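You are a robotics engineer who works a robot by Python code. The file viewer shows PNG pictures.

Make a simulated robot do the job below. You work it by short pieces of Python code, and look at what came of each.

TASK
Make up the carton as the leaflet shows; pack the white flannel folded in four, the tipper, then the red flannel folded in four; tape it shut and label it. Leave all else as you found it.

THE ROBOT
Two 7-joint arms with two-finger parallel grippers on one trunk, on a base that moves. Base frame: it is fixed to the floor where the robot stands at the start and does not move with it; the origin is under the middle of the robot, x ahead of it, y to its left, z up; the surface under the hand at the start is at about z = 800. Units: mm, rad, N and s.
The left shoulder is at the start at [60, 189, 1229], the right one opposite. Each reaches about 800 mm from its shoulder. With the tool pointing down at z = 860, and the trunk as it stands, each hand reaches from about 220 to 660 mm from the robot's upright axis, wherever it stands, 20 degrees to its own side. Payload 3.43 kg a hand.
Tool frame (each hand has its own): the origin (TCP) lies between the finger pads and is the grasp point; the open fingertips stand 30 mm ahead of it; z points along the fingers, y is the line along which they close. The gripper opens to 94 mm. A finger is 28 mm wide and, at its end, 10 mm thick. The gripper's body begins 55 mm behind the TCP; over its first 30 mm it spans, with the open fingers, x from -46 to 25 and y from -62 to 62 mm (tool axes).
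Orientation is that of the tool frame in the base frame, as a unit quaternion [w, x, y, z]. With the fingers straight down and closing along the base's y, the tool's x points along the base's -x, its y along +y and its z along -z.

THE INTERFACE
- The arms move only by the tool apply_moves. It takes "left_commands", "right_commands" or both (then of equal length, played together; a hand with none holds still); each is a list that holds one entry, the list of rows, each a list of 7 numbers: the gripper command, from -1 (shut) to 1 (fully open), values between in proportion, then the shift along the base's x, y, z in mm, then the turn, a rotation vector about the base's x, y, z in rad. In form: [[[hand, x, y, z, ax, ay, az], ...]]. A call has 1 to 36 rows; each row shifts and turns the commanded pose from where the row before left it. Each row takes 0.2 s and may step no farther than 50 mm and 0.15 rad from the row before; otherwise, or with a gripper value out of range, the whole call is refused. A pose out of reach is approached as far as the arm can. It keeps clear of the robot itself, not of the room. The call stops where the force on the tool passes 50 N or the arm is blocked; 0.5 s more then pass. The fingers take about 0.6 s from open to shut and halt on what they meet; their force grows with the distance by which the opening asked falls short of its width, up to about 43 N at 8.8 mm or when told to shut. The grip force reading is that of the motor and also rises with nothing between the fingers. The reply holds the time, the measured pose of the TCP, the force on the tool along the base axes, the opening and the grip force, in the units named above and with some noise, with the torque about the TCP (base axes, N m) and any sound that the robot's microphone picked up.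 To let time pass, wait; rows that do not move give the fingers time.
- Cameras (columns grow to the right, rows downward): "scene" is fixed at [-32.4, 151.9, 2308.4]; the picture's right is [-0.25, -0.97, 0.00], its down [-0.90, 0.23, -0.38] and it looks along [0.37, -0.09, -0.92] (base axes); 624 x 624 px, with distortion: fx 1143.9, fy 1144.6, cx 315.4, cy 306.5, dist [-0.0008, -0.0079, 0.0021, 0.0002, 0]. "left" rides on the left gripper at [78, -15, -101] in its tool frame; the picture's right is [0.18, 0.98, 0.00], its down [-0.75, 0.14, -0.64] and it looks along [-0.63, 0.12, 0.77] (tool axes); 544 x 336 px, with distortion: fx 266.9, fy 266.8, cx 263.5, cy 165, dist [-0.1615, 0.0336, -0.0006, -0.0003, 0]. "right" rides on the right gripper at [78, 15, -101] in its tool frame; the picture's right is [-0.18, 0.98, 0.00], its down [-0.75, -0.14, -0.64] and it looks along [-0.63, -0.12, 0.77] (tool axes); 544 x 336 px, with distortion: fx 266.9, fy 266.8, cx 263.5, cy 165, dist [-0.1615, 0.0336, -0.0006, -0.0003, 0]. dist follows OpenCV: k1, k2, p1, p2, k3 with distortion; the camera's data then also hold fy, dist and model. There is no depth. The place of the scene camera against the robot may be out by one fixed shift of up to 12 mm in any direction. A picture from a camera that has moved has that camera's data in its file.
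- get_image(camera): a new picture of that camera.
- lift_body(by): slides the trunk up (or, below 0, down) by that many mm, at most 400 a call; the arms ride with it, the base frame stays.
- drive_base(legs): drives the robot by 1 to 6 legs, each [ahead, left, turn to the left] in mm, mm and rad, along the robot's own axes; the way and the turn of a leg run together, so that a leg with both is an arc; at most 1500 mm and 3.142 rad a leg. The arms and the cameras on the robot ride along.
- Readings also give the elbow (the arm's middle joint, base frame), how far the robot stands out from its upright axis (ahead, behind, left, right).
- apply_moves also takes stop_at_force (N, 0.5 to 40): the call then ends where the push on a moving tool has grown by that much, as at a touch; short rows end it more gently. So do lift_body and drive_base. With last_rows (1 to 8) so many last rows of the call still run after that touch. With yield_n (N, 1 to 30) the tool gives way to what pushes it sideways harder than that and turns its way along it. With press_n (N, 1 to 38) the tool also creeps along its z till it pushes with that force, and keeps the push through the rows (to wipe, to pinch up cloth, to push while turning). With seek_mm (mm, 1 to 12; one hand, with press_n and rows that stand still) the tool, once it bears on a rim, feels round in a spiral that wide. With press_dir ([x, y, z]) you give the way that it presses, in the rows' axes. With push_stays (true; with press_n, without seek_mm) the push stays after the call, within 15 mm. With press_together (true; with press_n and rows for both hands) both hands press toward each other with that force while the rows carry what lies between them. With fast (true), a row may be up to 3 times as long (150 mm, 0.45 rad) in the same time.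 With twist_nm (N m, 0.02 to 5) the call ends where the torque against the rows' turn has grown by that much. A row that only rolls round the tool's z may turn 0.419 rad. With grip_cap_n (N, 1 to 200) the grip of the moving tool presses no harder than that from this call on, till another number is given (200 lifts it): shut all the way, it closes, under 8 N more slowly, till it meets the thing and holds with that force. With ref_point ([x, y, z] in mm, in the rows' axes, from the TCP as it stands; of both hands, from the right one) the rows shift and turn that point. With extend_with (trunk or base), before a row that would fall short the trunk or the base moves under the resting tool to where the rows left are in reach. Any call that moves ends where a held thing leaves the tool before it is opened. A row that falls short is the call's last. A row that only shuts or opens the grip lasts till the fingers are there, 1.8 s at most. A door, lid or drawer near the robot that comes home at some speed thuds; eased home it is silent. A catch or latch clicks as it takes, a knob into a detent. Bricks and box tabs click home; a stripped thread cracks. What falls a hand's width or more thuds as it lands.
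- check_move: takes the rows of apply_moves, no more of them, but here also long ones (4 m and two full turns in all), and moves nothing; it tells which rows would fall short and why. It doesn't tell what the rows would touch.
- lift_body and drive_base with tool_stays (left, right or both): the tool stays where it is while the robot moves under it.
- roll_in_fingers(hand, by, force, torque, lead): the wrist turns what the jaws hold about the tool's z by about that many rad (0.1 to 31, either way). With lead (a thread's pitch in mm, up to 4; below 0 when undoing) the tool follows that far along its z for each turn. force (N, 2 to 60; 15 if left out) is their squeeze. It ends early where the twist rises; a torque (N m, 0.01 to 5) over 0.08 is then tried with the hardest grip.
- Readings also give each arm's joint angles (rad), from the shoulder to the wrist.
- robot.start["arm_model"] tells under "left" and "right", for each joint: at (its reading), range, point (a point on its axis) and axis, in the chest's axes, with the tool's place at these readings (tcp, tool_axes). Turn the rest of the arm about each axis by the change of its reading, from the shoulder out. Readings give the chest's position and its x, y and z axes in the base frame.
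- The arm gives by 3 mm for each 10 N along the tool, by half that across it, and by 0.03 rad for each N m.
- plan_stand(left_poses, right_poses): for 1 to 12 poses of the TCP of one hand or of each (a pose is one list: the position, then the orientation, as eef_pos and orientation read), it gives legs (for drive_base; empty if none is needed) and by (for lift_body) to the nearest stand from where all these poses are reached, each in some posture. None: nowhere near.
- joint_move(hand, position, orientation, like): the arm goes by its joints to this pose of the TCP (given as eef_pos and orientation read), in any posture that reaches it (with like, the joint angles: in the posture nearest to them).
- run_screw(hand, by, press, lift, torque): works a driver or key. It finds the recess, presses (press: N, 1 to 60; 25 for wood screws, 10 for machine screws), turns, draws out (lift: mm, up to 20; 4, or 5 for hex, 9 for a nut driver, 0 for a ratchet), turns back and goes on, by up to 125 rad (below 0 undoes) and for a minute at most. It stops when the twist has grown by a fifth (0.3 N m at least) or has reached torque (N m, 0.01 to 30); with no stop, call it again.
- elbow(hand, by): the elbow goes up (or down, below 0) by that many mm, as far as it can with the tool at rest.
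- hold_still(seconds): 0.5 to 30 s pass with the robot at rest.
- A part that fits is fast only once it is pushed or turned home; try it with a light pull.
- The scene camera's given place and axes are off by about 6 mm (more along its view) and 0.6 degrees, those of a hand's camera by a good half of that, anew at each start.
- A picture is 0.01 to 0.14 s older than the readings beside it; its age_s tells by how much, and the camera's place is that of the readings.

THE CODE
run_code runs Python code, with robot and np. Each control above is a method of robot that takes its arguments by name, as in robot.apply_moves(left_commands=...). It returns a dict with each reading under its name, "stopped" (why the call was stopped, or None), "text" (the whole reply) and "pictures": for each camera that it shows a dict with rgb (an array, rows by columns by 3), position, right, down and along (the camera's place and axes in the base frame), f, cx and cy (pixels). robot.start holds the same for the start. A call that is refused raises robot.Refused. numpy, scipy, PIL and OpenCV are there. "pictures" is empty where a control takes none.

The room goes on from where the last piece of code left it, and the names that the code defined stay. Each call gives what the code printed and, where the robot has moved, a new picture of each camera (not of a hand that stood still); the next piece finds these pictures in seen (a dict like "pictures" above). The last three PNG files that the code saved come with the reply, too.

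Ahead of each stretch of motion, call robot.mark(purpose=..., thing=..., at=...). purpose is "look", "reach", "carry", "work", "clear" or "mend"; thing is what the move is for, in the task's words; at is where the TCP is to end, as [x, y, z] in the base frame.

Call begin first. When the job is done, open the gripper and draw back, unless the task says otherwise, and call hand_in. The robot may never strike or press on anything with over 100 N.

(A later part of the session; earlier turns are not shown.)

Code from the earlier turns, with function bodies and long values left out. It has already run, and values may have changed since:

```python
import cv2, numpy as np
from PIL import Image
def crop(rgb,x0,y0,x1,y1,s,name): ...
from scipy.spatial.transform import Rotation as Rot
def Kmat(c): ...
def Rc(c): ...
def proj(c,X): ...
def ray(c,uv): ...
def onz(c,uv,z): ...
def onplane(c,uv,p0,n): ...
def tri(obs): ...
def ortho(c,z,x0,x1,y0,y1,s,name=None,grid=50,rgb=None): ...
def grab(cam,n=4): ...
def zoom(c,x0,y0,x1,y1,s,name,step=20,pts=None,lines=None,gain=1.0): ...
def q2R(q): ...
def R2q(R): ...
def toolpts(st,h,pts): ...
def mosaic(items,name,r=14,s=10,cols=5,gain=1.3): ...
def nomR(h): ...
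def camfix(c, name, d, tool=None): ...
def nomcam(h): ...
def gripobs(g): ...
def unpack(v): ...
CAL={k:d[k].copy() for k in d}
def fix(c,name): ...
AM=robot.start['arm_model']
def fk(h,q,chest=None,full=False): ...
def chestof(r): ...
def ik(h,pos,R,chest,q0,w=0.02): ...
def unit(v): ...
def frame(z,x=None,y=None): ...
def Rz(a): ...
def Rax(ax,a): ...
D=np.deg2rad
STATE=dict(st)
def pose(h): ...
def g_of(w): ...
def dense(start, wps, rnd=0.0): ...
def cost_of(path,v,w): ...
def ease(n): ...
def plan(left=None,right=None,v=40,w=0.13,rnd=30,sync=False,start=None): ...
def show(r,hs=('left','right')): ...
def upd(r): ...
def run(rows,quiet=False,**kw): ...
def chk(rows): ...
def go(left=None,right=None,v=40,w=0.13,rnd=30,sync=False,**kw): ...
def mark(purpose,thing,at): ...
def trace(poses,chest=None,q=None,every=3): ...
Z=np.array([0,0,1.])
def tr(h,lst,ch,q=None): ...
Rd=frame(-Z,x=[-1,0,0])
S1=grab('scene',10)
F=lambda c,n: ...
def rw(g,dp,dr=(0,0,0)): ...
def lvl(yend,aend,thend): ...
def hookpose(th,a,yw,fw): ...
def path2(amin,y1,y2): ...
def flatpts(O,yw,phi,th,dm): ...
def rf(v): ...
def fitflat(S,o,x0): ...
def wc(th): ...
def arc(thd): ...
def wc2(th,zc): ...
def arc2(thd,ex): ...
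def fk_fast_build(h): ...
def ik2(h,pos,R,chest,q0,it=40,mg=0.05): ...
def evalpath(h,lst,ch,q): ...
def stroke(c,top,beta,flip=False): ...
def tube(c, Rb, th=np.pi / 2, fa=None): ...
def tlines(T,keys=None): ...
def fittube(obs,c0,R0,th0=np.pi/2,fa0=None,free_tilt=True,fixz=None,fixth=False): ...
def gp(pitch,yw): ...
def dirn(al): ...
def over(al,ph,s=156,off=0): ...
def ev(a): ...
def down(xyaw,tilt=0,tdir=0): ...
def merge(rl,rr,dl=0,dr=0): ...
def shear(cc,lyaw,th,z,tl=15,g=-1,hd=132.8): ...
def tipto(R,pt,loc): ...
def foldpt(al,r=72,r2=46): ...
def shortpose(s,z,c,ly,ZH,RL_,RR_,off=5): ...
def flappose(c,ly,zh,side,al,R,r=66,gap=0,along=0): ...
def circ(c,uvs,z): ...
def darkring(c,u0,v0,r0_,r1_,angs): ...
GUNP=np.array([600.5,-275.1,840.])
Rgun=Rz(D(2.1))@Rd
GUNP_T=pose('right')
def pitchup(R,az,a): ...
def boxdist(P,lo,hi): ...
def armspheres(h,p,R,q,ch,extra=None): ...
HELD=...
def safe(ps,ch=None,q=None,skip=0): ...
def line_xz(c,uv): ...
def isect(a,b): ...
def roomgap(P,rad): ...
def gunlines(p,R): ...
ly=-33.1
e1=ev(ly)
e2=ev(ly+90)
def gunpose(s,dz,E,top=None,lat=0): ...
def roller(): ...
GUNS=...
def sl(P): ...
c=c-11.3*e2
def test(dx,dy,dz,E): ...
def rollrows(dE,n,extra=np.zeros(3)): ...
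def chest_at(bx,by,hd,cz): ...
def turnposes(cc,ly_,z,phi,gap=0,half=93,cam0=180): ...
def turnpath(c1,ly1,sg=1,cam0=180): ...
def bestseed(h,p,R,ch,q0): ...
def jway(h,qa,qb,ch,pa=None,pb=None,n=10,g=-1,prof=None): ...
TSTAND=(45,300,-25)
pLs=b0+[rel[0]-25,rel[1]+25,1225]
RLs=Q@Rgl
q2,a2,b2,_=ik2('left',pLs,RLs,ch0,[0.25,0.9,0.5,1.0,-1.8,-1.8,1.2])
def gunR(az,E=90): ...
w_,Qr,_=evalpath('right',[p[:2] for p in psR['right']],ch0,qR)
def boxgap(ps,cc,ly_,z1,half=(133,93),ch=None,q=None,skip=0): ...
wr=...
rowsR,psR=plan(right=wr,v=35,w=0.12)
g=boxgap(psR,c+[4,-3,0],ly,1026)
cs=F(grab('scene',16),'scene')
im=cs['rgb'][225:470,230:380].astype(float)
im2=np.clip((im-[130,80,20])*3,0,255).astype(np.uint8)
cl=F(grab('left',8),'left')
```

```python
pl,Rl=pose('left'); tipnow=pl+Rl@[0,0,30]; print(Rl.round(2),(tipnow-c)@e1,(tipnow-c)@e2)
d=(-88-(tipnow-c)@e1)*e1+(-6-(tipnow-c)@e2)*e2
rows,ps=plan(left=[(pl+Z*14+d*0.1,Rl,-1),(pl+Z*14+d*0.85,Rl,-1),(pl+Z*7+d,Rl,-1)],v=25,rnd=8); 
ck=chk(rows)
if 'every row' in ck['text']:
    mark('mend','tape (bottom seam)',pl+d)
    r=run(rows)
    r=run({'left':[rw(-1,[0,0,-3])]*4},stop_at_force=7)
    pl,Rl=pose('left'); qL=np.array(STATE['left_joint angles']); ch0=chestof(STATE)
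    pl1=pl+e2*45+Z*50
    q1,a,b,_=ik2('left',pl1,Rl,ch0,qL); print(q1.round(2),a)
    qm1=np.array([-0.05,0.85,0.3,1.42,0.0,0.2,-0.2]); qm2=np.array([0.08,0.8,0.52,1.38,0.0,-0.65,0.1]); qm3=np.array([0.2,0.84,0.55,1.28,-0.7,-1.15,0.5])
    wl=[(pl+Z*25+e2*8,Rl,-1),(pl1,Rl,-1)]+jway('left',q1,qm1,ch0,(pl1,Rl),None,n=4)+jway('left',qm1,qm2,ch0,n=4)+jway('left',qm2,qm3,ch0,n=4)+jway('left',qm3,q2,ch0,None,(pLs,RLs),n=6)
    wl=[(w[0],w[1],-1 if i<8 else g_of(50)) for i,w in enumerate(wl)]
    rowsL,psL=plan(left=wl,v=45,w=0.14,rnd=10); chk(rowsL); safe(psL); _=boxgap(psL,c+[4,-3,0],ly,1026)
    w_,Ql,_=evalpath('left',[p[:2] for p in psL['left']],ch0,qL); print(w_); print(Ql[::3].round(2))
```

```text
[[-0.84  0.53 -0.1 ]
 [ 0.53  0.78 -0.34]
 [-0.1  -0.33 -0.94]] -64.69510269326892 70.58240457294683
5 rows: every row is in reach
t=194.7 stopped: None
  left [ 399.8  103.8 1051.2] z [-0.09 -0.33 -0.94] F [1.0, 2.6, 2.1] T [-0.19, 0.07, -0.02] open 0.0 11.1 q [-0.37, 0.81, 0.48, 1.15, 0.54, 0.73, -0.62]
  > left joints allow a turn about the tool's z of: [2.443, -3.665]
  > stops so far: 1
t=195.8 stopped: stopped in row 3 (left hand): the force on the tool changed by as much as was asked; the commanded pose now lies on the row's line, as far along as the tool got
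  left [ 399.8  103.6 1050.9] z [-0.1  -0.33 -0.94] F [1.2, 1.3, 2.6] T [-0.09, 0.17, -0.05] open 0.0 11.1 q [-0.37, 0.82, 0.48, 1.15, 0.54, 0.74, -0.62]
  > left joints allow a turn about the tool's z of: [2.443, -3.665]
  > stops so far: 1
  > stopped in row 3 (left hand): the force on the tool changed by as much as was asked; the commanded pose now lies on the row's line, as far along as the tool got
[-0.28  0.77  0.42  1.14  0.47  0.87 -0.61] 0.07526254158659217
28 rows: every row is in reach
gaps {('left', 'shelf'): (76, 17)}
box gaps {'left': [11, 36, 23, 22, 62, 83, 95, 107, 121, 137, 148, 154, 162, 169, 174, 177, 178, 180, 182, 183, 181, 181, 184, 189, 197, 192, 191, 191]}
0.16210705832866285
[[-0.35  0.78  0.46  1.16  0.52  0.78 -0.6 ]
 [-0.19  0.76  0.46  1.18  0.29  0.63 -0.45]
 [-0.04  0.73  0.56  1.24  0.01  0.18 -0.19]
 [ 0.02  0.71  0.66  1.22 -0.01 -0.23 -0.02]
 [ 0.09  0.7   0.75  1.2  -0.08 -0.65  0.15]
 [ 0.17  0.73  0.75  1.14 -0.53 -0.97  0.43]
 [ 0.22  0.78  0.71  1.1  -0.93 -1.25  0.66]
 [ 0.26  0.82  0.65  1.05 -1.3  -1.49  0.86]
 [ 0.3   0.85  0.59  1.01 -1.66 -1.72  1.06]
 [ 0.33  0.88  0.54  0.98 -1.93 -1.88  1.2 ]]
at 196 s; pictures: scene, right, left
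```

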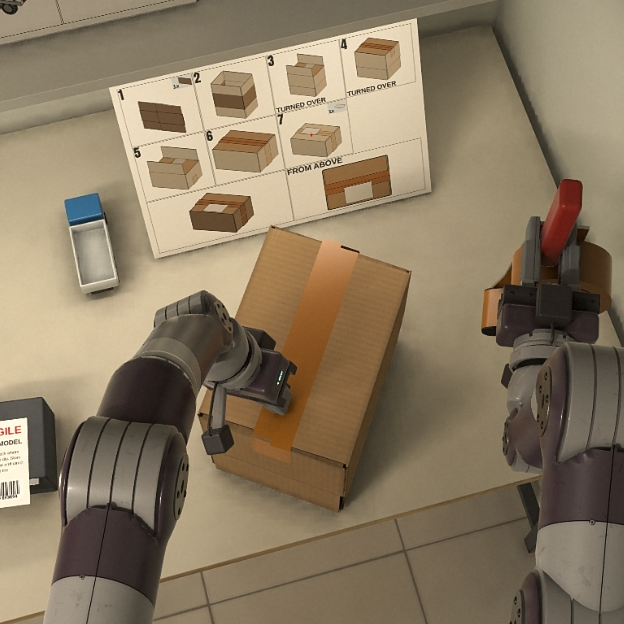

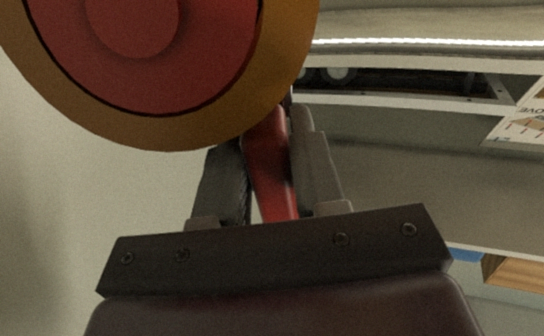

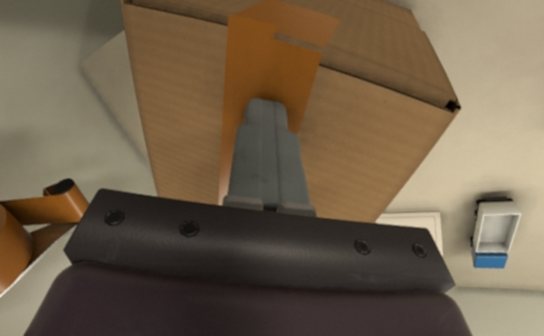

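```python
mark('reach','carton (to turn it over)',pLs)
r=run(rowsL)
# plan the gun's set-down from the next stand
GST=(60,100,0); chG=chest_at(*GST,STATE['chest position'][2]-110)
off=np.array([GST[0],GST[1],-110])-np.array([*STATE['robot x, y, heading'][:2],0])
pr,Rr=pose('right'); print(pr+off)
def pitchR(az,pit): return Rz(D(az))@Rax([0,1,0],-D(pit))@Rd
print(np.allclose(pitchR(-21,90),gunR(-21,90),atol=1e-6))
wg=[(np.array([595,-268,1075.]),pitchR(-21,62),-1),(np.array([610,-275,990.]),pitchR(-20,30),-1),(np.array([603,-275,915.]),pitchR(-6,3),-1),(GUNP_T+[0,0,35],Rgun,-1),(GUNP_T+[0,0,10],Rgun,-1)]
rg,pg=plan(right=wg,v=35,w=0.12,start={'right':(pr+off,Rr,-1)})
w_,Qr,_=evalpath('right',[p[:2] for p in pg['right']],chG,np.array(STATE['right_joint angles'])); print(w_); print(Qr[::2].round(2))
_=boxgap(pg,c+[4,-6,0],ly,1026,ch=chG)
qq=np.array(STATE['right_joint angles']); G=[]
for p,R,_ in pg['right']:
    qq,e,P,rad=armspheres('right',p,R,qq,chG,GUNS); G.append([round(v) for v in roomgap(P,rad).values()])
print(np.array(G).T)
```

```text
t=201.9 stopped: None
  left [ 407.8  300.  1223.4] z [-0.15 -0.99  0.01] F [3.9, 2.2, -3.4] T [-0.44, 0.08, -0.49] open 50.5 0.0 q [0.33, 0.88, 0.52, 1.02, -1.94, -1.88, 1.18]
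  > left joints allow a turn about the tool's z of: [4.538, -1.745]
  > stops so far: 1
[ 573.7 -260.6 1130. ]
True
Traceback (most recent call last):
  File "code110", line 9, in <module>
    wg=[(np.array([595,-268,1075.]),pitchR(-21,62),-1),(np.array([610,-275,990.]),pitchR(-20,30),-1),(np.array([603,-275,915.]),pitchR(-6,3),-1),(GUNP_T+[0,0,35],Rgun,-1),(GUNP_T+[0,0,10],Rgun,-1)]
                                                                                                                                                  ~~~~~~^~~~~~~~~
TypeError: can only concatenate tuple (not "list") to tuple
at 202 s; pictures: scene, right, left
```

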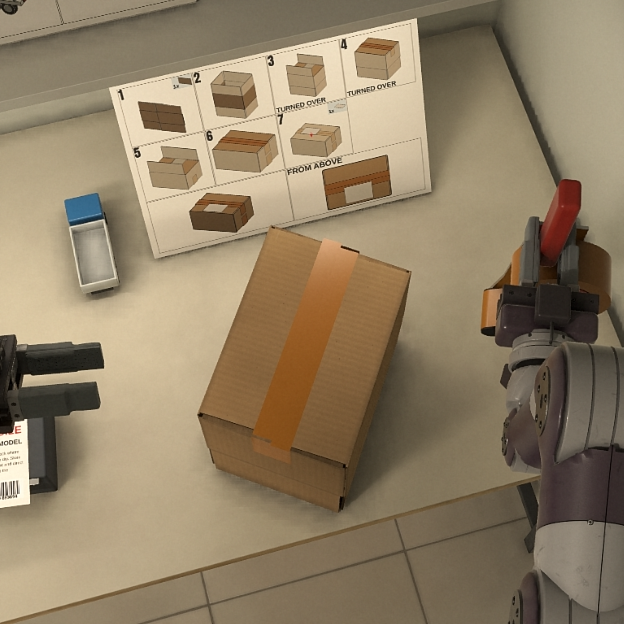

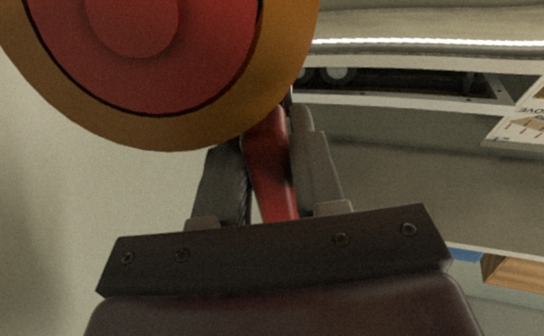

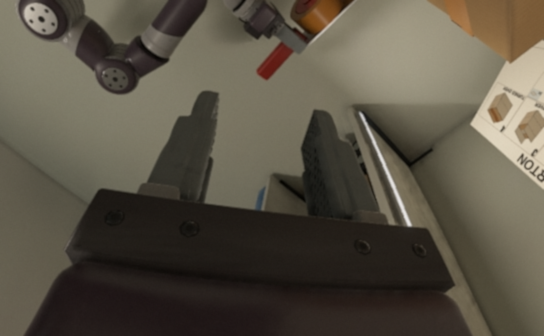

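```python
print(GUNP_T, GUNP)
GP=np.array(GUNP_T[0]) if len(GUNP_T)==2 else np.array(GUNP_T)
wg=[(np.array([595,-268,1075.]),pitchR(-21,62),-1),(np.array([610,-275,990.]),pitchR(-20,30),-1),(np.array([603,-275,915.]),pitchR(-6,3),-1),(GP+[0,0,35],Rgun,-1),(GP+[0,0,10],Rgun,-1)]
rg,pg=plan(right=wg,v=35,w=0.12,start={'right':(pr+off,Rr,-1)})
w_,Qr,_=evalpath('right',[p[:2] for p in pg['right']],chG,np.array(STATE['right_joint angles'])); print(w_); print(Qr[::2].round(2))
_=boxgap(pg,c+[4,-6,0],ly,1026,ch=chG)
qq=np.array(STATE['right_joint angles']); G=[]
for p,R,_ in pg['right']:
    qq,e,P,rad=armspheres('right',p,R,qq,chG,GUNS); G.append([round(v) for v in roomgap(P,rad).values()])
print(np.array(G).T)
# during the drive (trunk not yet lowered)
for h in ('left','right'):
    p,R=pose(h); qq,e,P,rad=armspheres(h,p,R,np.array(STATE[h+'_joint angles']),chestof(STATE),HELD[h])
    print(h,roomgap(P+[off[0],off[1],0],rad),roomgap(P+off,rad), (boxdist((P+off-c)@Rz(D(ly)),np.array([-133,-93,800]),np.array([133,93,1026]))-rad).min())
```

```text
(array([ 601.5, -275.4,  839.3]), array([[-0.999, -0.032, -0.002],
       [-0.032,  0.999, -0.   ],
       [ 0.002,  0.   , -1.   ]])) [ 600.5 -275.1  840. ]
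0.19788253043343132
[[ 0.36  0.42  0.6   2.    0.01 -1.39 -0.  ]
 [ 0.35  0.42  0.51  1.99  0.01 -1.05 -0.  ]
 [ 0.36  0.47  0.42  1.93  0.01 -0.71 -0.01]
 [ 0.36  0.56  0.34  1.82 -0.   -0.37 -0.  ]
 [ 0.37  0.74  0.18  1.72 -0.24 -0.05  0.21]
 [ 0.37  1.05 -0.2   1.71  0.1   0.25 -0.22]
 [ 0.37  1.22 -0.23  1.49  0.04  0.56 -0.27]
 [ 0.37  1.42 -0.24  1.26 -0.    0.7  -0.4 ]]
box gaps {'right': [102, 100, 97, 92, 89, 89, 90, 91, 94, 96, 99, 103, 107, 110, 112, 112]}
[[ 73  74  75  76  77  78  78  79  76  73  71  70  66  61  54  54]
 [122 109  98  89  81  75  69  66  64  63  64  65  65  55  25   9]
 [176 187 198 194 181 169 155 135 117 101  88  76  65  54  41  35]
 [ 74  64  60  66  79 100 125 143 138 122 111 102  99 107 126 138]]
left {'wall': np.float64(623.029941054612), 'table': np.float64(332.98799275442093), 'back': np.float64(203.080404911782), 'shelf': np.float64(36.21285722213381)} {'wall': np.float64(623.029941054612), 'table': np.float64(222.98799275442093), 'back': np.float64(203.080404911782), 'shelf': np.float64(106.83647814753732)} 107.48435444056062
right {'wall': np.float64(72.1823648911431), 'table': np.float64(240.5999999999999), 'back': np.float64(212.80366519626193), 'shelf': np.float64(72.99327344921699)} {'wall': np.float64(72.1823648911431), 'table': np.float64(130.5999999999999), 'back': np.float64(171.00366519626198), 'shelf': np.float64(81.38982211774868)} 106.19470169065197
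at 202 s; pictures: none, as the robot has not moved
```

```python
mark('carry','tape gun',GP)
r=robot.lift_body(by=-110); upd(r)
x,y,hd=STATE['robot x, y, heading']; d=Rz(-hd)@np.array([GST[0]-x,GST[1]-y,0])
r=robot.drive_base(legs=[[float(d[0]),float(d[1]),float(-hd)]]); upd(r); show(r)
def armaz(h,target,ch=None):
    cp,cR=ch or chestof(STATE); sh=cp+cR@np.array(AM[h]['point'][0]); return np.degrees(np.arctan2(target[1]-sh[1],target[0]-sh[0])),sh
az,sh=armaz('right',GP); print(az,sh)
def onaz(sh,az,rr,z): return np.array([sh[0],sh[1],0])+rr*ev(az)+[0,0,z]
r0=np.linalg.norm((GP-sh)[:2]); print(r0)
wg=[(onaz(sh,az,r0-8,1075),pitchR(az,62),-1),(onaz(sh,az,r0+5,1000),pitchR(az,33),-1),(onaz(sh,az,r0+2,950),pitchR(az,12),-1),(GP+[0,0,60],pitchR(-3,0),-1),(GP+[0,0,30],Rgun,-1),(GP+[0,0,9],Rgun,-1)]
rg,pg=plan(right=wg,v=35,w=0.12,rnd=15); chk(rg); safe(pg)
w_,Qr,_=evalpath('right',[p[:2] for p in pg['right']],chestof(STATE),np.array(STATE['right_joint angles'])); print(w_); print(Qr[::2].round(2))
```

```text
t=205.7 stopped: None
  left [ 554.4  245.2 1113.2] z [-0.14 -0.99  0.  ] F [3.5, 2.4, -3.6] T [-0.47, 0.09, -0.44] open 50.5 0.1 q [0.33, 0.89, 0.52, 1.02, -1.94, -1.88, 1.18]
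  right [ 575.1 -258.5 1129.3] z [ 0.94 -0.35  0.  ] F [-0.3, -0.3, -2.3] T [0.18, 0.26, 0.03] open 26.2 43.4 q [0.36, 0.42, 0.64, 1.99, 0.01, -1.48, 0.0]
  > stops so far: 1
-21.157787020024248 [ 120.016  -89.052 1103.77 ]
516.2873629926812
17 rows: every row is in reach
gaps {('right', 'wall'): (54, 16), ('right', 'table'): (8, 16), ('right', 'back'): (34, 16), ('right', 'shelf'): (61, 2)}
0.053211109058510064
[[ 0.36  0.42  0.62  1.99  0.01 -1.39 -0.  ]
 [ 0.36  0.42  0.53  1.99  0.   -1.06 -0.  ]
 [ 0.37  0.46  0.43  1.93  0.   -0.72 -0.  ]
 [ 0.37  0.55  0.36  1.83  0.   -0.39 -0.  ]
 [ 0.37  0.67  0.28  1.68  0.   -0.05 -0.  ]
 [ 0.37  0.83  0.2   1.51 -0.    0.28  0.  ]
 [ 0.37  1.01  0.13  1.32  0.02  0.55 -0.13]
 [ 0.37  1.17  0.08  1.16  0.    0.72 -0.32]
 [ 0.37  1.31  0.08  1.05 -0.    0.7  -0.41]]
at 206 s; pictures: scene, right, left
```

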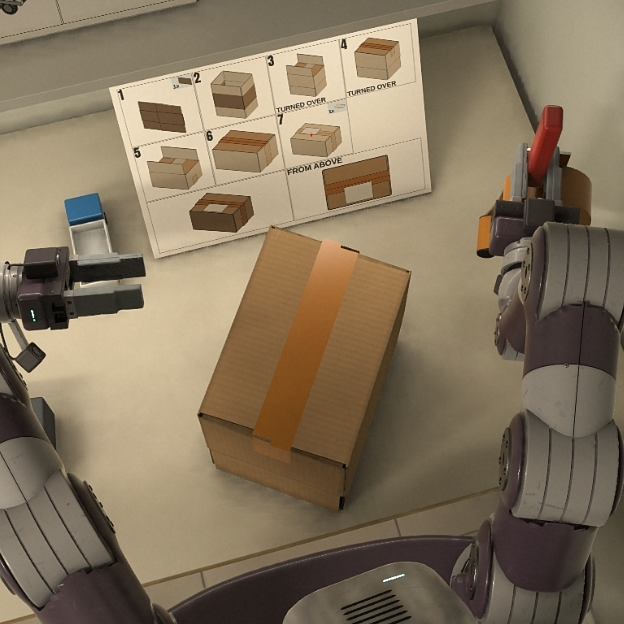

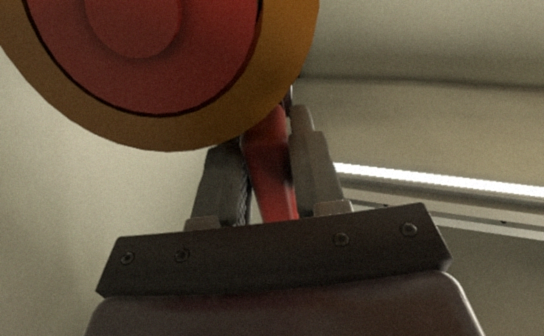

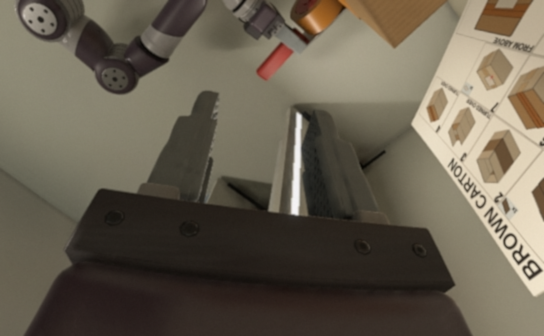

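```python
mark('carry','tape gun',GP)
r=run(rg)
if not r['stopped']:
    r=run({'right':[rw(-1,[0,0,-3])]*5},stop_at_force=4)
cs=F(grab('scene',6),'scene')
a=cv2.resize(S1['rgb'][180:440,440:624],None,fx=3,fy=3,interpolation=cv2.INTER_CUBIC); b=cv2.resize(cs['rgb'][180:440,440:624],None,fx=3,fy=3,interpolation=cv2.INTER_CUBIC)
Image.fromarray(np.hstack([a,b])).save('a.png')
for z in (900,1000,1100): print(z,onz(cs,(400,540),z))
```

```text
t=209.5 stopped: None
  right [ 599.6 -275.3  848.8] z [ 0.01  0.   -1.  ] F [-0.2, -0.3, -3.8] T [0.13, -0.29, 0.02] open 26.2 42.5 q [0.38, 1.28, 0.11, 1.06, 0.01, 0.68, -0.42]
  > right joints allow a turn about the tool's z of: [3.316, -2.618]
  > stops so far: 1
t=211.1 stopped: stopped in row 5 (right hand): the force on the tool changed by as much as was asked; the commanded pose now lies on the row's line, as far along as the tool got
  right [ 600.6 -275.7  839.3] z [ 0.  0. -1.] F [0.5, -0.4, -2.9] T [0.16, -0.11, 0.01] open 26.2 43.1 q [0.37, 1.32, 0.11, 1.02, 0.0, 0.69, -0.41]
  > right joints allow a turn about the tool's z of: [3.316, -2.618]
  > stops so far: 1
  > stopped in row 5 (right hand): the force on the tool changed by as much as was asked; the commanded pose now lies on the row's line, as far along as the tool got
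900 [234.142 -13.696 900.   ]
1000 [ 215.732   -1.991 1000.   ]
1100 [ 197.322    9.714 1100.   ]
at 211 s; pictures: scene, right, a.png
```

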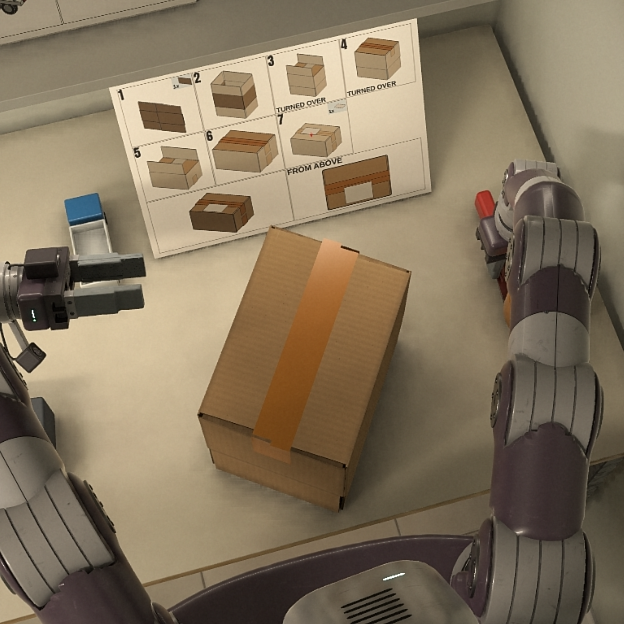

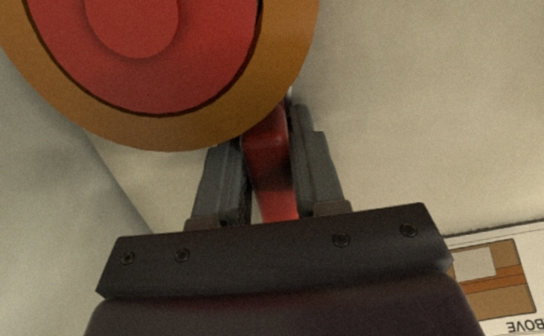

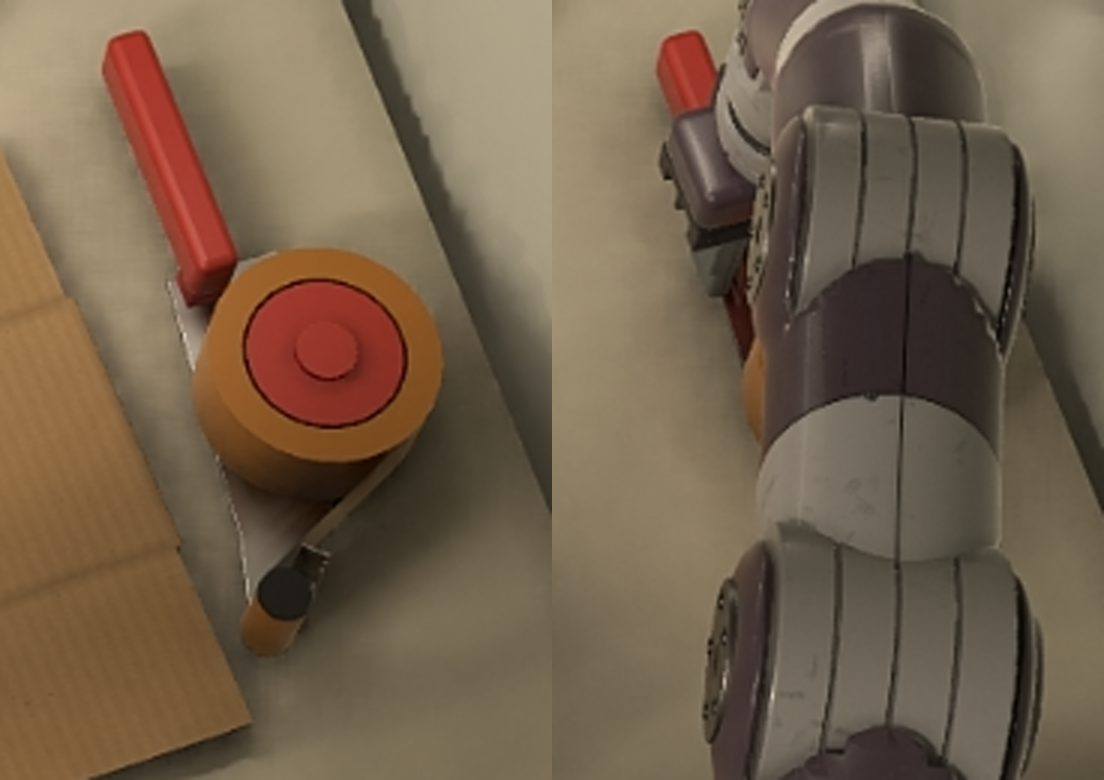

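```python
C4=np.array([onz(cs,uv,1025) for uv in [(201,415),(344,467),(411,272),(274,227)]]); print(C4.round(1))
CB=C4.mean(0)*[1,1,0]; dd=(C4[2]+C4[3]-C4[0]-C4[1]); LYB=float(np.degrees(np.arctan2(dd[1],dd[0]))); print(CB,LYB)
ch0=chestof(STATE); b0=np.array([*STATE['robot x, y, heading'][:2],0]); qR=np.array(STATE['right_joint angles'])
(pgl,Rgl),(pgr,Rgr)=turnposes(CB,LYB,925,0,45,cam0=120)
Q=Rz(D(-TSTAND[2])); rel=Q@(pgr-np.array([TSTAND[0],TSTAND[1],0])); pRs=b0+[rel[0]-10,rel[1],1113]; RRs=Q@Rgr; print(pRs)
HELD['right']=None
go_=g_of(44); pr,Rr=pose('right')
pm=onaz(sh,az,r0-20,1085); Rm=pitchR(az,70)
qm,a,b,_=ik2('right',pm,Rm,ch0,[0.37,0.45,0.5,1.95,0,-1.1,0]); q2,a2,b2,_=ik2('right',pRs,RRs,ch0,[0.35,0.7,0.5,1.4,-1.8,-1.7,0.9]); print(qm.round(2),q2.round(2),a,a2)
wr=[(pr+Z*50,Rr,go_),(onaz(sh,az,r0+2,940),pitchR(az,10),go_),(onaz(sh,az,r0+5,1000),pitchR(az,35),go_),(pm,Rm,g_of(50))]+jway('right',qm,q2,ch0,(pm,Rm),(pRs,RRs),n=8,g=g_of(50))
rr,ps=plan(right=wr,v=45,w=0.14,rnd=15,start={'right':(pr,Rr,go_)}); rr['right']=[rw(go_,[0,0,0])]*2+rr['right']
ck=chk(rr); safe(ps); _=boxgap(ps,CB,LYB,1026)
w_,Qr,_=evalpath('right',[p[:2] for p in ps['right']],ch0,qR); print(w_); print(Qr[::3].round(2))
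```

```text
[[ 407.7  187.4 1025. ]
 [ 307.1   40.8 1025. ]
 [ 525.5 -100.7 1025. ]
 [ 626.9   49.  1025. ]]
[466.802  44.129   0.   ] -32.595082899330805
[ 512.214 -119.363 1113.   ]
[ 0.37  0.44  0.5   2.    0.   -1.02 -0.  ] [ 0.57  0.77  0.49  1.37 -1.96 -1.78  0.99] 0.004350032839684643 0.12189405470110222
29 rows: every row is in reach
gaps {('right', 'wall'): (43, 26), ('right', 'table'): (30, 0), ('right', 'shelf'): (81, 18)}
box gaps {'right': [115, 113, 112, 111, 104, 102, 98, 95, 91, 90, 91, 94, 95, 92, 88, 84, 81, 80, 79, 78, 75, 76, 81, 89, 77, 69, 66]}
0.11207631757173278
[[ 0.37  1.26  0.11  1.06  0.    0.71 -0.41]
 [ 0.37  0.99  0.17  1.3   0.01  0.53 -0.09]
 [ 0.37  0.69  0.31  1.62 -0.01 -0.    0.01]
 [ 0.37  0.48  0.46  1.86  0.   -0.59 -0.  ]
 [ 0.39  0.42  0.56  1.92 -0.15 -1.06  0.08]
 [ 0.43  0.51  0.54  1.79 -0.58 -1.23  0.3 ]
 [ 0.47  0.6   0.5   1.68 -0.99 -1.4   0.5 ]
 [ 0.52  0.7   0.45  1.59 -1.4  -1.56  0.7 ]
 [ 0.55  0.78  0.4   1.5  -1.78 -1.7   0.89]]
at 211 s; pictures: scene
```

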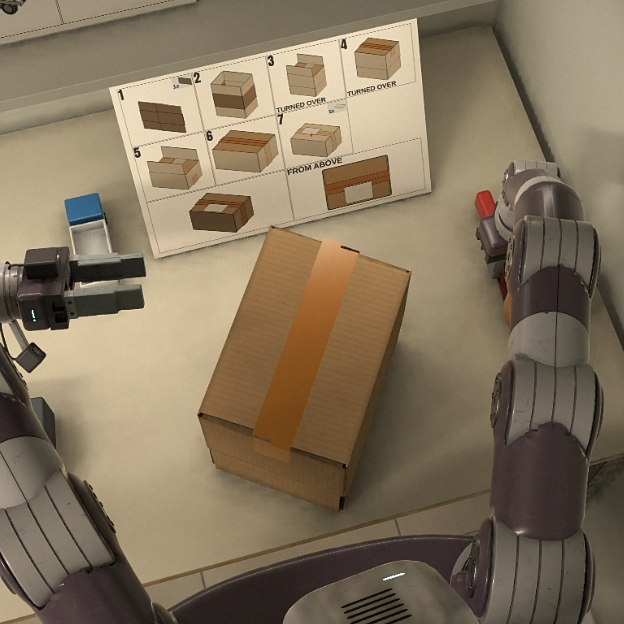

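```python
mark('clear','tape gun',pRs)
r=run(rr)
def driveto(X,Y,H,**kw):
    x,y,hd=STATE['robot x, y, heading']; th=D(H)-hd; d=Rz(-hd-th/2)@np.array([X-x,Y-y,0]); k=1 if abs(th)<1e-3 else (th/2)/np.sin(th/2)
    r=robot.drive_base(legs=[[float(d[0]*k),float(d[1]*k),float(th)]],**kw); upd(r); print('base',r['robot x, y, heading'],'chest',r['chest position']); return r
if not r['stopped'] and STATE['right_joint angles'][5]<-1.4:
    mark('reach','carton (to turn it over)',pgr)
    r=driveto(*TSTAND); show(r)
```

```text
t=217.6 stopped: None
  right [ 511.6 -119.2 1113.1] z [0.13 0.99 0.  ] F [-1.8, 2.8, 2.2] T [-0.28, 0.1, -0.31] open 50.2 0.0 q [0.57, 0.8, 0.42, 1.43, -1.96, -1.77, 0.97]
  > right joints allow a turn about the tool's z of: [2.094, -4.189]
  > stops so far: 1
base [48.5, 301.2, -0.427] chest [48.7, 300.3, 1203.5]
t=219.7 stopped: None
  left [ 557.4  228.2 1113.7] z [-0.54 -0.84  0.01] F [4.5, 0.5, -3.5] T [-0.39, 0.28, -0.48] open 50.5 0.1 q [0.33, 0.89, 0.52, 1.02, -1.94, -1.88, 1.18]
  right [ 368.7  -86.8 1113.9] z [ 0.53  0.85 -0.  ] F [-0.4, 3.1, 2.1] T [-0.21, 0.21, -0.29] open 50.2 0.2 q [0.57, 0.8, 0.42, 1.43, -1.96, -1.77, 0.97]
  > stops so far: 1
at 220 s; pictures: scene, right, left
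```

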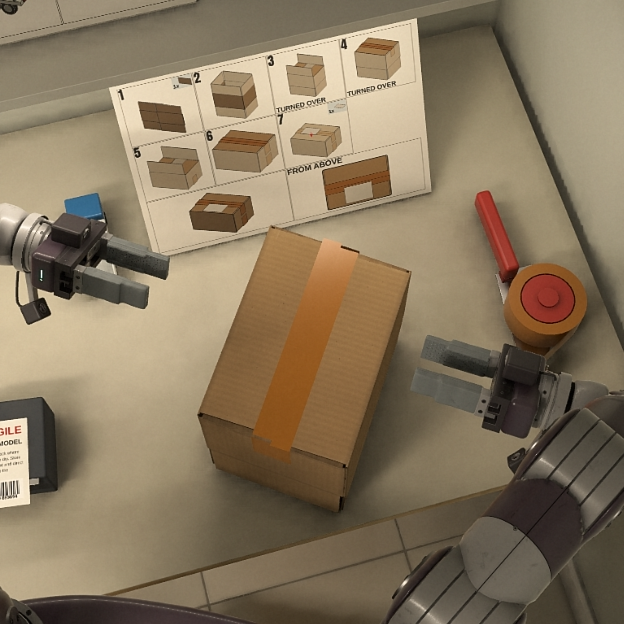

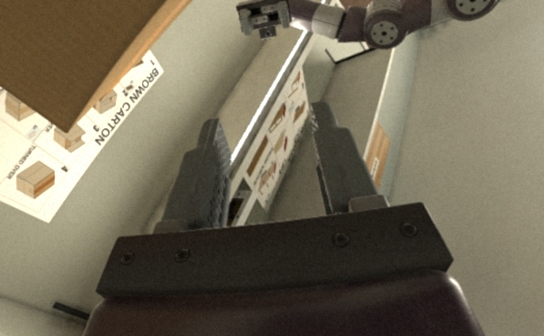

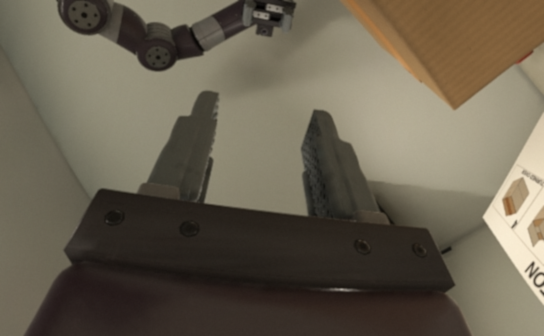

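```python
OBST={'disp':(np.array([395,390,800]),np.array([550,510,872])),'tipper':(np.array([685,262,800]),np.array([850,328,860])),'gun':(np.array([400,-362,800]),np.array([710,-238,860]))}
def obst(ps,ch=None,q=None,names=None):
    ch=ch or chestof(STATE); out={}
    for h in ps:
        qq=np.array((q or {}).get(h,STATE[h+'_joint angles']))
        for i,(p,R,*_) in enumerate(ps[h]):
            qq,e,P,rad=armspheres(h,p,R,qq,ch,HELD[h])
            for k,(lo,hi) in OBST.items():
                if names and k not in names: continue
                v=round(float((boxdist(P,lo,hi)-rad).min()))
                if v<out.get((h,k),(60,))[0]: out[(h,k)]=(v,i)
    print('obst',out); return out
mark('reach','carton (to turn it over)',turnposes(CB,LYB,930,0,0,cam0=120)[1][0])
r=robot.lift_body(by=-70); upd(r)
g50=g_of(50)
def tp(cc,l,z,phi,gap): 
    a,b=turnposes(cc,l,z,phi,gap,cam0=120); return (a[0]+Z*-2,a[1],g50),(b[0]+Z*3,b[1],g50)
A=[tp(CB,LYB,950,0,25),tp(CB,LYB,927,0,9)]
rows,ps=plan([a[0] for a in A],[a[1] for a in A],v=30); ck=chk(rows); safe(ps); o=obst(ps)
C1=np.array([468,42,0.]); LY1=-24
Pp=[tp(CB,LYB,927,0,0),tp(CB,LYB,995,0,0)]+[tp(CB+(C1-CB)*t,LYB+(LY1-LYB)*t,1000,-180*t,0) for t in np.linspace(0,1,13)[1:]]+[tp(C1,LY1,898,-180,0),tp(C1,LY1,898,-180,15),tp(C1,LY1,1000,-180,30)]
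ps2={'left':[a[0] for a in Pp],'right':[a[1] for a in Pp]}; safe(ps2); obst(ps2)
if 'every row' in ck['text'] and all(v[0]>8 for v in o.values()):
    r=run(rows)
```

```text
6 rows: every row is in reach
gaps {('left', 'table'): (35, 5), ('left', 'back'): (84, 4), ('left', 'shelf'): (114, 0), ('left', 'disp'): (68, 2), ('right', 'wall'): (105, 0), ('right', 'table'): (40, 5)}
obst {('left', 'tipper'): (25, 5)}
gaps {('left', 'table'): (22, 14), ('left', 'back'): (89, 0), ('left', 'disp'): (21, 15), ('right', 'wall'): (80, 16), ('right', 'table'): (27, 14)}
obst {('left', 'tipper'): (27, 0), ('left', 'disp'): (21, 15), ('right', 'gun'): (21, 14)}
t=223.1 stopped: None
  left [537.4 154.7 924.6] z [-0.54 -0.84  0.  ] F [4.7, 0.5, -3.7] T [-0.41, 0.29, -0.51] open 50.5 0.2 q [0.18, 1.23, 0.49, 0.83, -1.84, -1.75, 1.1]
  right [396.2 -67.1 929. ] z [0.54 0.84 0.  ] F [-0.5, 3.2, 2.0] T [-0.2, 0.21, -0.3] open 50.2 0.0 q [0.49, 1.12, 0.44, 1.22, -1.9, -1.7, 0.87]
  > left joints allow a turn about the tool's z of: [4.363, -1.92]
  > right joints allow a turn about the tool's z of: [2.094, -4.014]
  > stops so far: 1
at 223 s; pictures: scene, right, left
```

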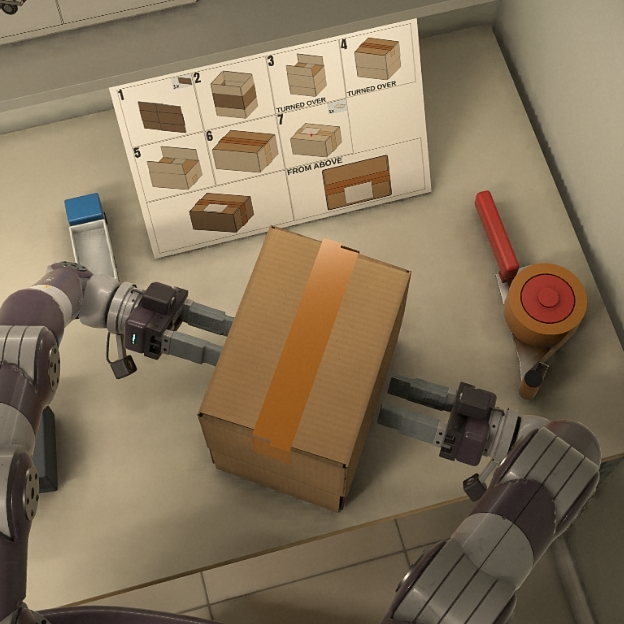

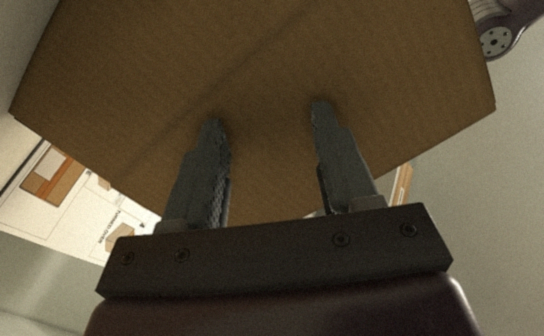

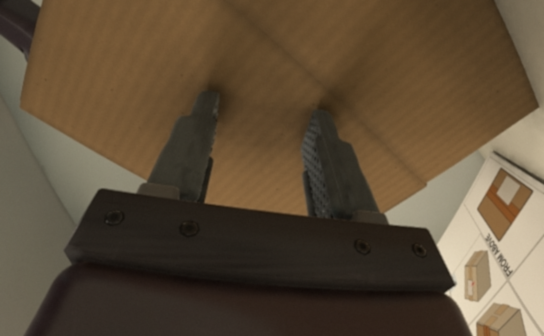

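```python
def midref():
    pl,_=pose('left'); pr,_=pose('right'); return (pl+pr)/2,[float(x) for x in (pl-pr)/2],np.linalg.norm(pl-pr)
m,ref,dist=midref(); print(m,dist)
mark('work','carton (turn it over)',pose('right')[0]+ev(LYB+90)*9)
z0=[rw(g50,[0,0,0])]*5
r=run({'left':z0,'right':z0},press_together=True,press_n=7,ref_point=ref)
m,ref,dist=midref(); print(m,dist); b=ev(LYB+90); print(np.array(STATE['left_force'])@b,np.array(STATE['right_force'])@b)
```

```text
[466.8  43.8 926.8] 262.96775467726076
t=224.5 stopped: None
  left [534.9 148.7 923.7] z [-0.54 -0.84  0.  ] F [5.0, 1.0, -3.2] T [-0.38, 0.26, -0.52] open 50.5 0.0 q [0.16, 1.23, 0.49, 0.83, -1.83, -1.74, 1.09]
  right [400.1 -60.7 928.3] z [0.54 0.84 0.  ] F [-0.3, 3.0, 2.0] T [-0.2, 0.2, -0.27] open 50.2 0.0 q [0.48, 1.12, 0.45, 1.22, -1.89, -1.69, 0.86]
  > left joints allow a turn about the tool's z of: [4.363, -1.92]
  > right joints allow a turn about the tool's z of: [2.094, -4.014]
  > stops so far: 1
[467.5  44.  926. ] 249.07942508364673
3.5359910514874904 2.365886347758639
at 225 s; pictures: scene, right, left
```

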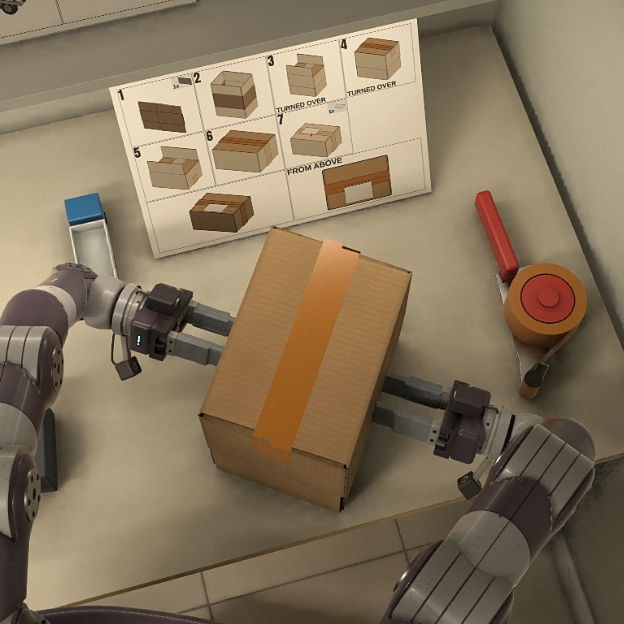

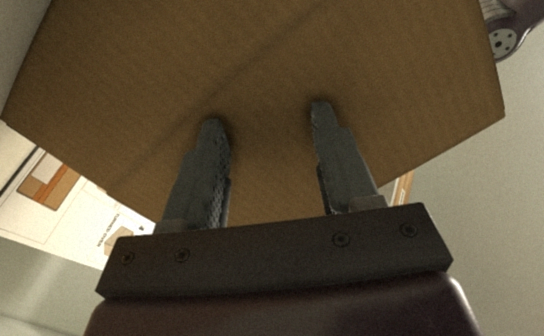

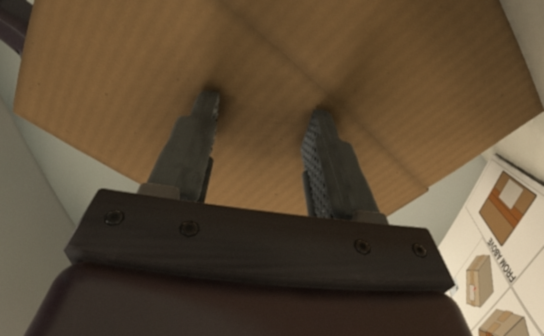

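```python
z0=[rw(g50,[0,0,0])]*6
r=run({'left':z0,'right':z0},press_together=True,press_n=7,ref_point=ref)
m,ref,dist=midref(); print(m,dist); print(np.array(STATE['left_force'])@b-2.96,np.array(STATE['right_force'])@b-2.42); print(r['text'])
```

```text
t=225.9 stopped: None
  left [534.1 147.8 924.3] z [-0.53 -0.85  0.  ] F [8.6, 6.4, -3.4] T [-0.32, 0.23, -0.31] open 50.5 0.1 q [0.16, 1.22, 0.5, 0.84, -1.82, -1.74, 1.09]
  right [401.  -60.3 928.6] z [ 0.54  0.84 -0.  ] F [-4.6, -2.5, 2.3] T [-0.28, 0.28, -0.33] open 50.0 0.0 q [0.48, 1.11, 0.45, 1.23, -1.88, -1.68, 0.86]
  > left joints allow a turn about the tool's z of: [4.363, -1.92]
  > right joints allow a turn about the tool's z of: [2.094, -4.014]
  > stops so far: 1
[467.55  43.75 926.45] 247.0621581707729
7.06479820161996 -7.004259604342237
time_s: 225.9
left_eef_pos: [534.1, 147.8, 924.3]
left_orientation: [-0.169, -0.509, -0.49, 0.687]
left_force: [8.6, 6.4, -3.4]
left_mean force: [8.0, 5.05, -3.33]
left_torque: [-0.32, 0.23, -0.31]
left_opening: 50.5
left_finger_force: 0.1
left_joint angles: [0.161, 1.218, 0.497, 0.841, -1.82, -1.735, 1.087]
left_elbow: [469.9, 369.2, 1132.0]
right_eef_pos: [401.0, -60.3, 928.6]
right_orientation: [0.51, -0.167, 0.688, 0.489]
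right_force: [-4.6, -2.5, 2.3]
right_mean force: [-3.76, -1.02, 2.23]
right_torque: [-0.28, 0.28, -0.33]
right_opening: 50.0
right_finger_force: 0.0
right_joint angles: [0.475, 1.108, 0.45, 1.225, -1.885, -1.682, 0.86]
right_elbow: [210.1, -132.2, 1172.0]
left joints allow a turn about the tool's z of: [4.363, -1.92]
right joints allow a turn about the tool's z of: [2.094, -4.014]
trunk travel left (down, up): [-706.0, 284.0]
robot x, y, heading: [48.5, 301.3, -0.427]
stands out: [590.0, 260.0, 310.0, 430.0]
chest position: [48.5, 299.1, 1133.7]
chest axes: [[0.9106, -0.4132, -0.0024], [0.4132, 0.9106, 0.0004], [0.002, -0.0013, 1.0]]
stops so far: 1
at 226 s; pictures: scene
```

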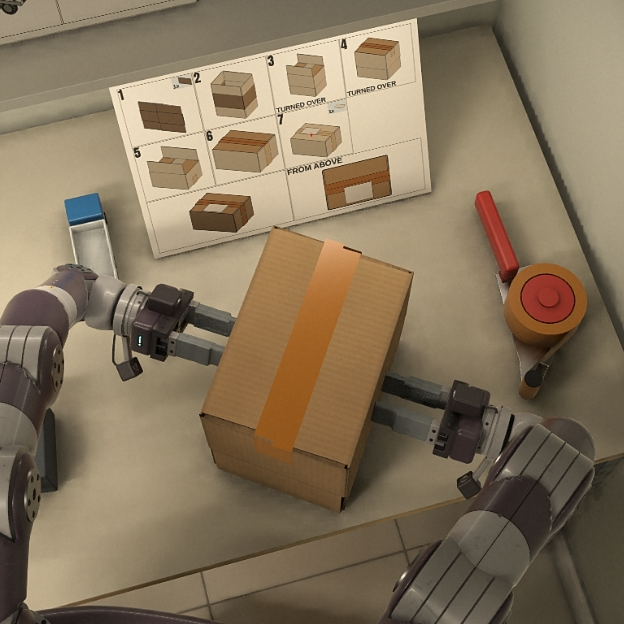

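```python
N=30; ss=lambda t:np.clip(t,0,1)**2*(3-2*np.clip(t,0,1))
def turnstate(i):
    u=np.clip((i-2)/(N-2),0,1); 
    # trapezoid speed
    a=0.12; f=(u*u/(2*a) if u<a else (1-a-(1-u)**2/(2*a) if u>1-a else u-a/2))/(1-a)
    phi=-180*f; z=78*ss(i/6)-55*ss((i-(N-5))/5); dpos=(C1-CB)*f+Z*z
    return dpos,Rz(D((LY1-LYB)*f))@Rax(ev(LYB+90),D(phi)),phi
rr=[];low=[]
cor=np.array([ev(LYB)*s*133+Z*z for s in(-1,1) for z in(-127,98)])
for i in range(1,N+1):
    p0,R0,_=turnstate(i-1); p1,R1,ph=turnstate(i); rr.append(rw(g50,p1-p0,Rot.from_matrix(R1@R0.T).as_rotvec())); low.append(round(((cor@R1.T)[:,2]+127+p1[2]).min()))
print(low,max(np.linalg.norm(x[4:]) for x in rr))
m,ref,dist=midref()
ck=robot.check_move(left_commands=[rr],right_commands=[rr],ref_point=ref); print(ck['text'])
if 'every row' in ck['text']:
    mark('carry','carton (turn it over)',tp(C1,LY1,900,-180,0)[1][0])
    r=run({'left':rr,'right':rr},press_together=True,press_n=8,ref_point=ref); print(midref())
```

```text
[6, 20, 36, 48, 51, 45, 35, 27, 23, 21, 23, 27, 34, 44, 57, 72, 61, 52, 45, 41, 40, 41, 45, 52, 61, 67, 66, 62, 55, 52] 0.12764477879477745
every row is in reach
t=232.3 stopped: None
  left [515.9 156.1 950.8] z [-0.42 -0.91  0.  ] F [5.3, 9.0, -3.0] T [-0.34, 0.2, -0.88] open 50.8 1.6 q [0.18, 0.82, 1.09, 0.65, -1.73, -1.68, -2.04]
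  right [417.6 -73.6 948.2] z [ 0.42  0.91 -0.01] F [-1.3, -5.5, 0.9] T [-0.3, 0.22, -0.57] open 50.5 1.8 q [0.44, 1.05, 0.7, 0.77, -1.94, -1.81, -2.04]
  > left joints allow a turn about the tool's z of: [1.047, -5.236]
  > right joints allow a turn about the tool's z of: [5.061, -1.047]
  > stops so far: 1
(array([466.75,  41.25, 949.5 ]), [49.14999999999998, 114.85, 1.2999999999999545], np.float64(249.86344270420992))
at 232 s; pictures: scene, right, left
```

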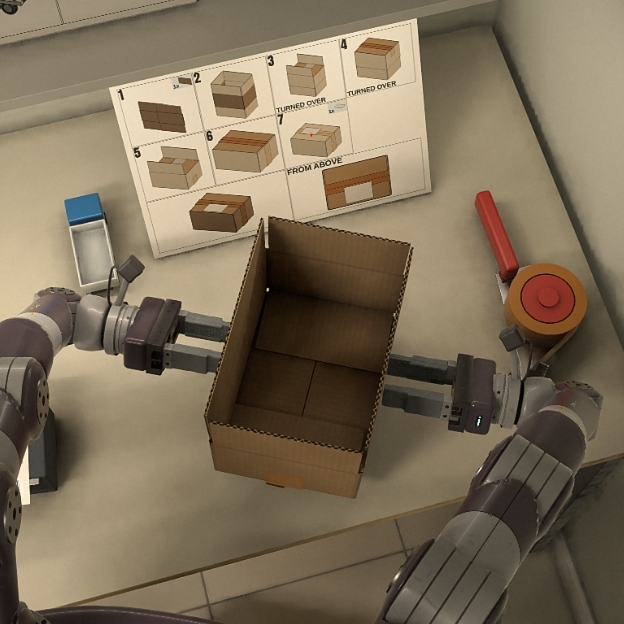

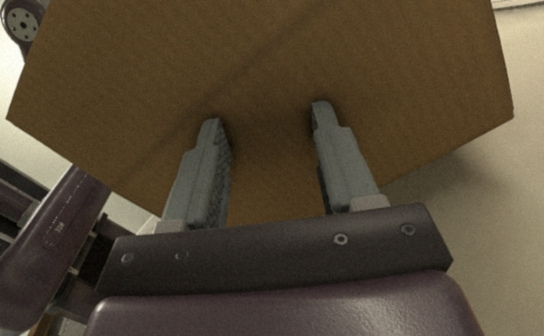

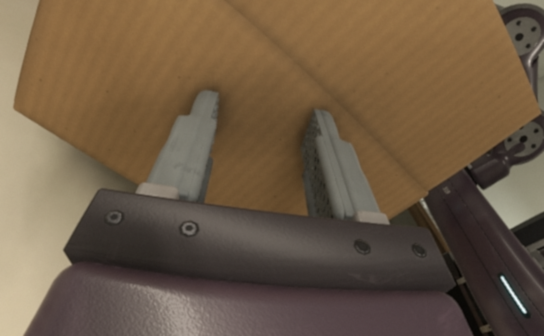

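```python
m,ref,dist=midref(); f0=STATE['left_force'][2]+STATE['right_force'][2]
rr=[rw(g50,[0,0,-x]) for x in (10,16,12,6,3,2,2)]
r=run({'left':rr,'right':rr},press_together=True,press_n=7,ref_point=ref); print(midref(),f0,STATE['left_force'][2]+STATE['right_force'][2])
```

```text
t=234.1 stopped: None
  left [516.  156.3 900.6] z [-0.42 -0.91  0.  ] F [5.5, 8.8, -2.8] T [-0.36, 0.21, -0.9] open 50.8 0.8 q [0.18, 1.03, 1.02, 0.55, -1.73, -1.67, -2.07]
  right [416.7 -73.2 896.7] z [ 0.42  0.91 -0.  ] F [-1.7, -4.8, 1.9] T [-0.26, 0.23, -0.58] open 50.5 1.5 q [0.44, 1.25, 0.64, 0.64, -1.94, -1.81, -2.06]
  > left joints allow a turn about the tool's z of: [1.047, -5.236]
  > right joints allow a turn about the tool's z of: [5.061, -1.047]
  > stops so far: 1
(array([466.35,  41.55, 898.65]), [49.650000000000006, 114.75, 1.9499999999999886], np.float64(250.09188311498636)) -2.1 -0.8999999999999999
at 234 s; pictures: scene, right, left
```

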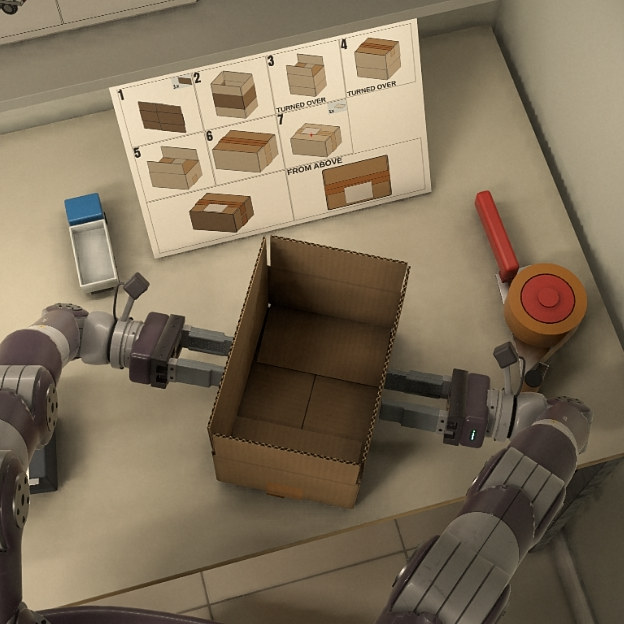

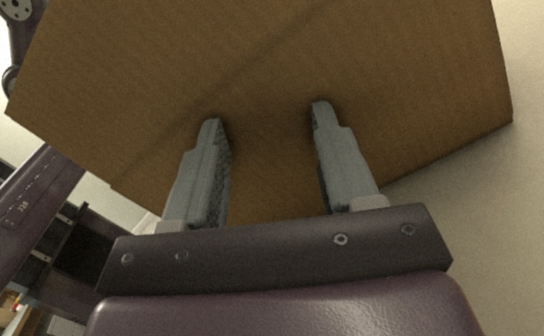

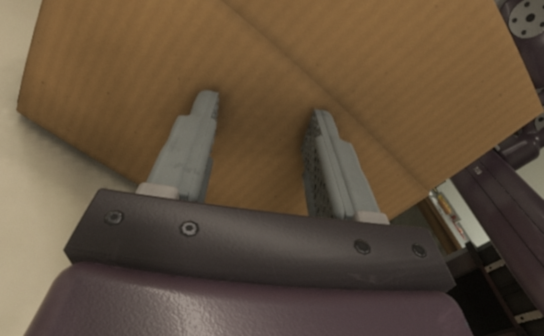

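```python
for nm in ('L0','L8','L16'):
    x=globals()[nm]; print(nm,type(x),x['position'] if isinstance(x,dict) else None, x.get('along'))
print(CAL)
Image.fromarray(np.vstack([cv2.resize(globals()[nm]['rgb'],None,fx=1.6,fy=1.6,interpolation=cv2.INTER_CUBIC) for nm in ('L0','L8','L16')])).save('a.png')
cs=F(grab('scene',12),'scene'); zoom(cs,50,180,140,305,8,'b.png',step=10)
```

```text
L0 <class 'dict'> [ 277.   196.1 1135.2] [ 0.622  0.118 -0.774]
L8 <class 'dict'> [ 221.656  470.246 1269.151] [ 0.579 -0.264 -0.772]
L16 <class 'dict'> [ 163.4  452.1 1349.6] [ 0.631 -0.104 -0.769]
{'left': array([ 0.775,  0.84 ,  3.355, -0.002, -0.001, -0.001]), 'right': array([-3.423, -3.622, -2.665,  0.001, -0.002,  0.004]), 'scene': array([-0.721, -5.701,  7.855, -0.013,  0.007,  0.005])}
at 234 s; pictures: a.png, b.png
```

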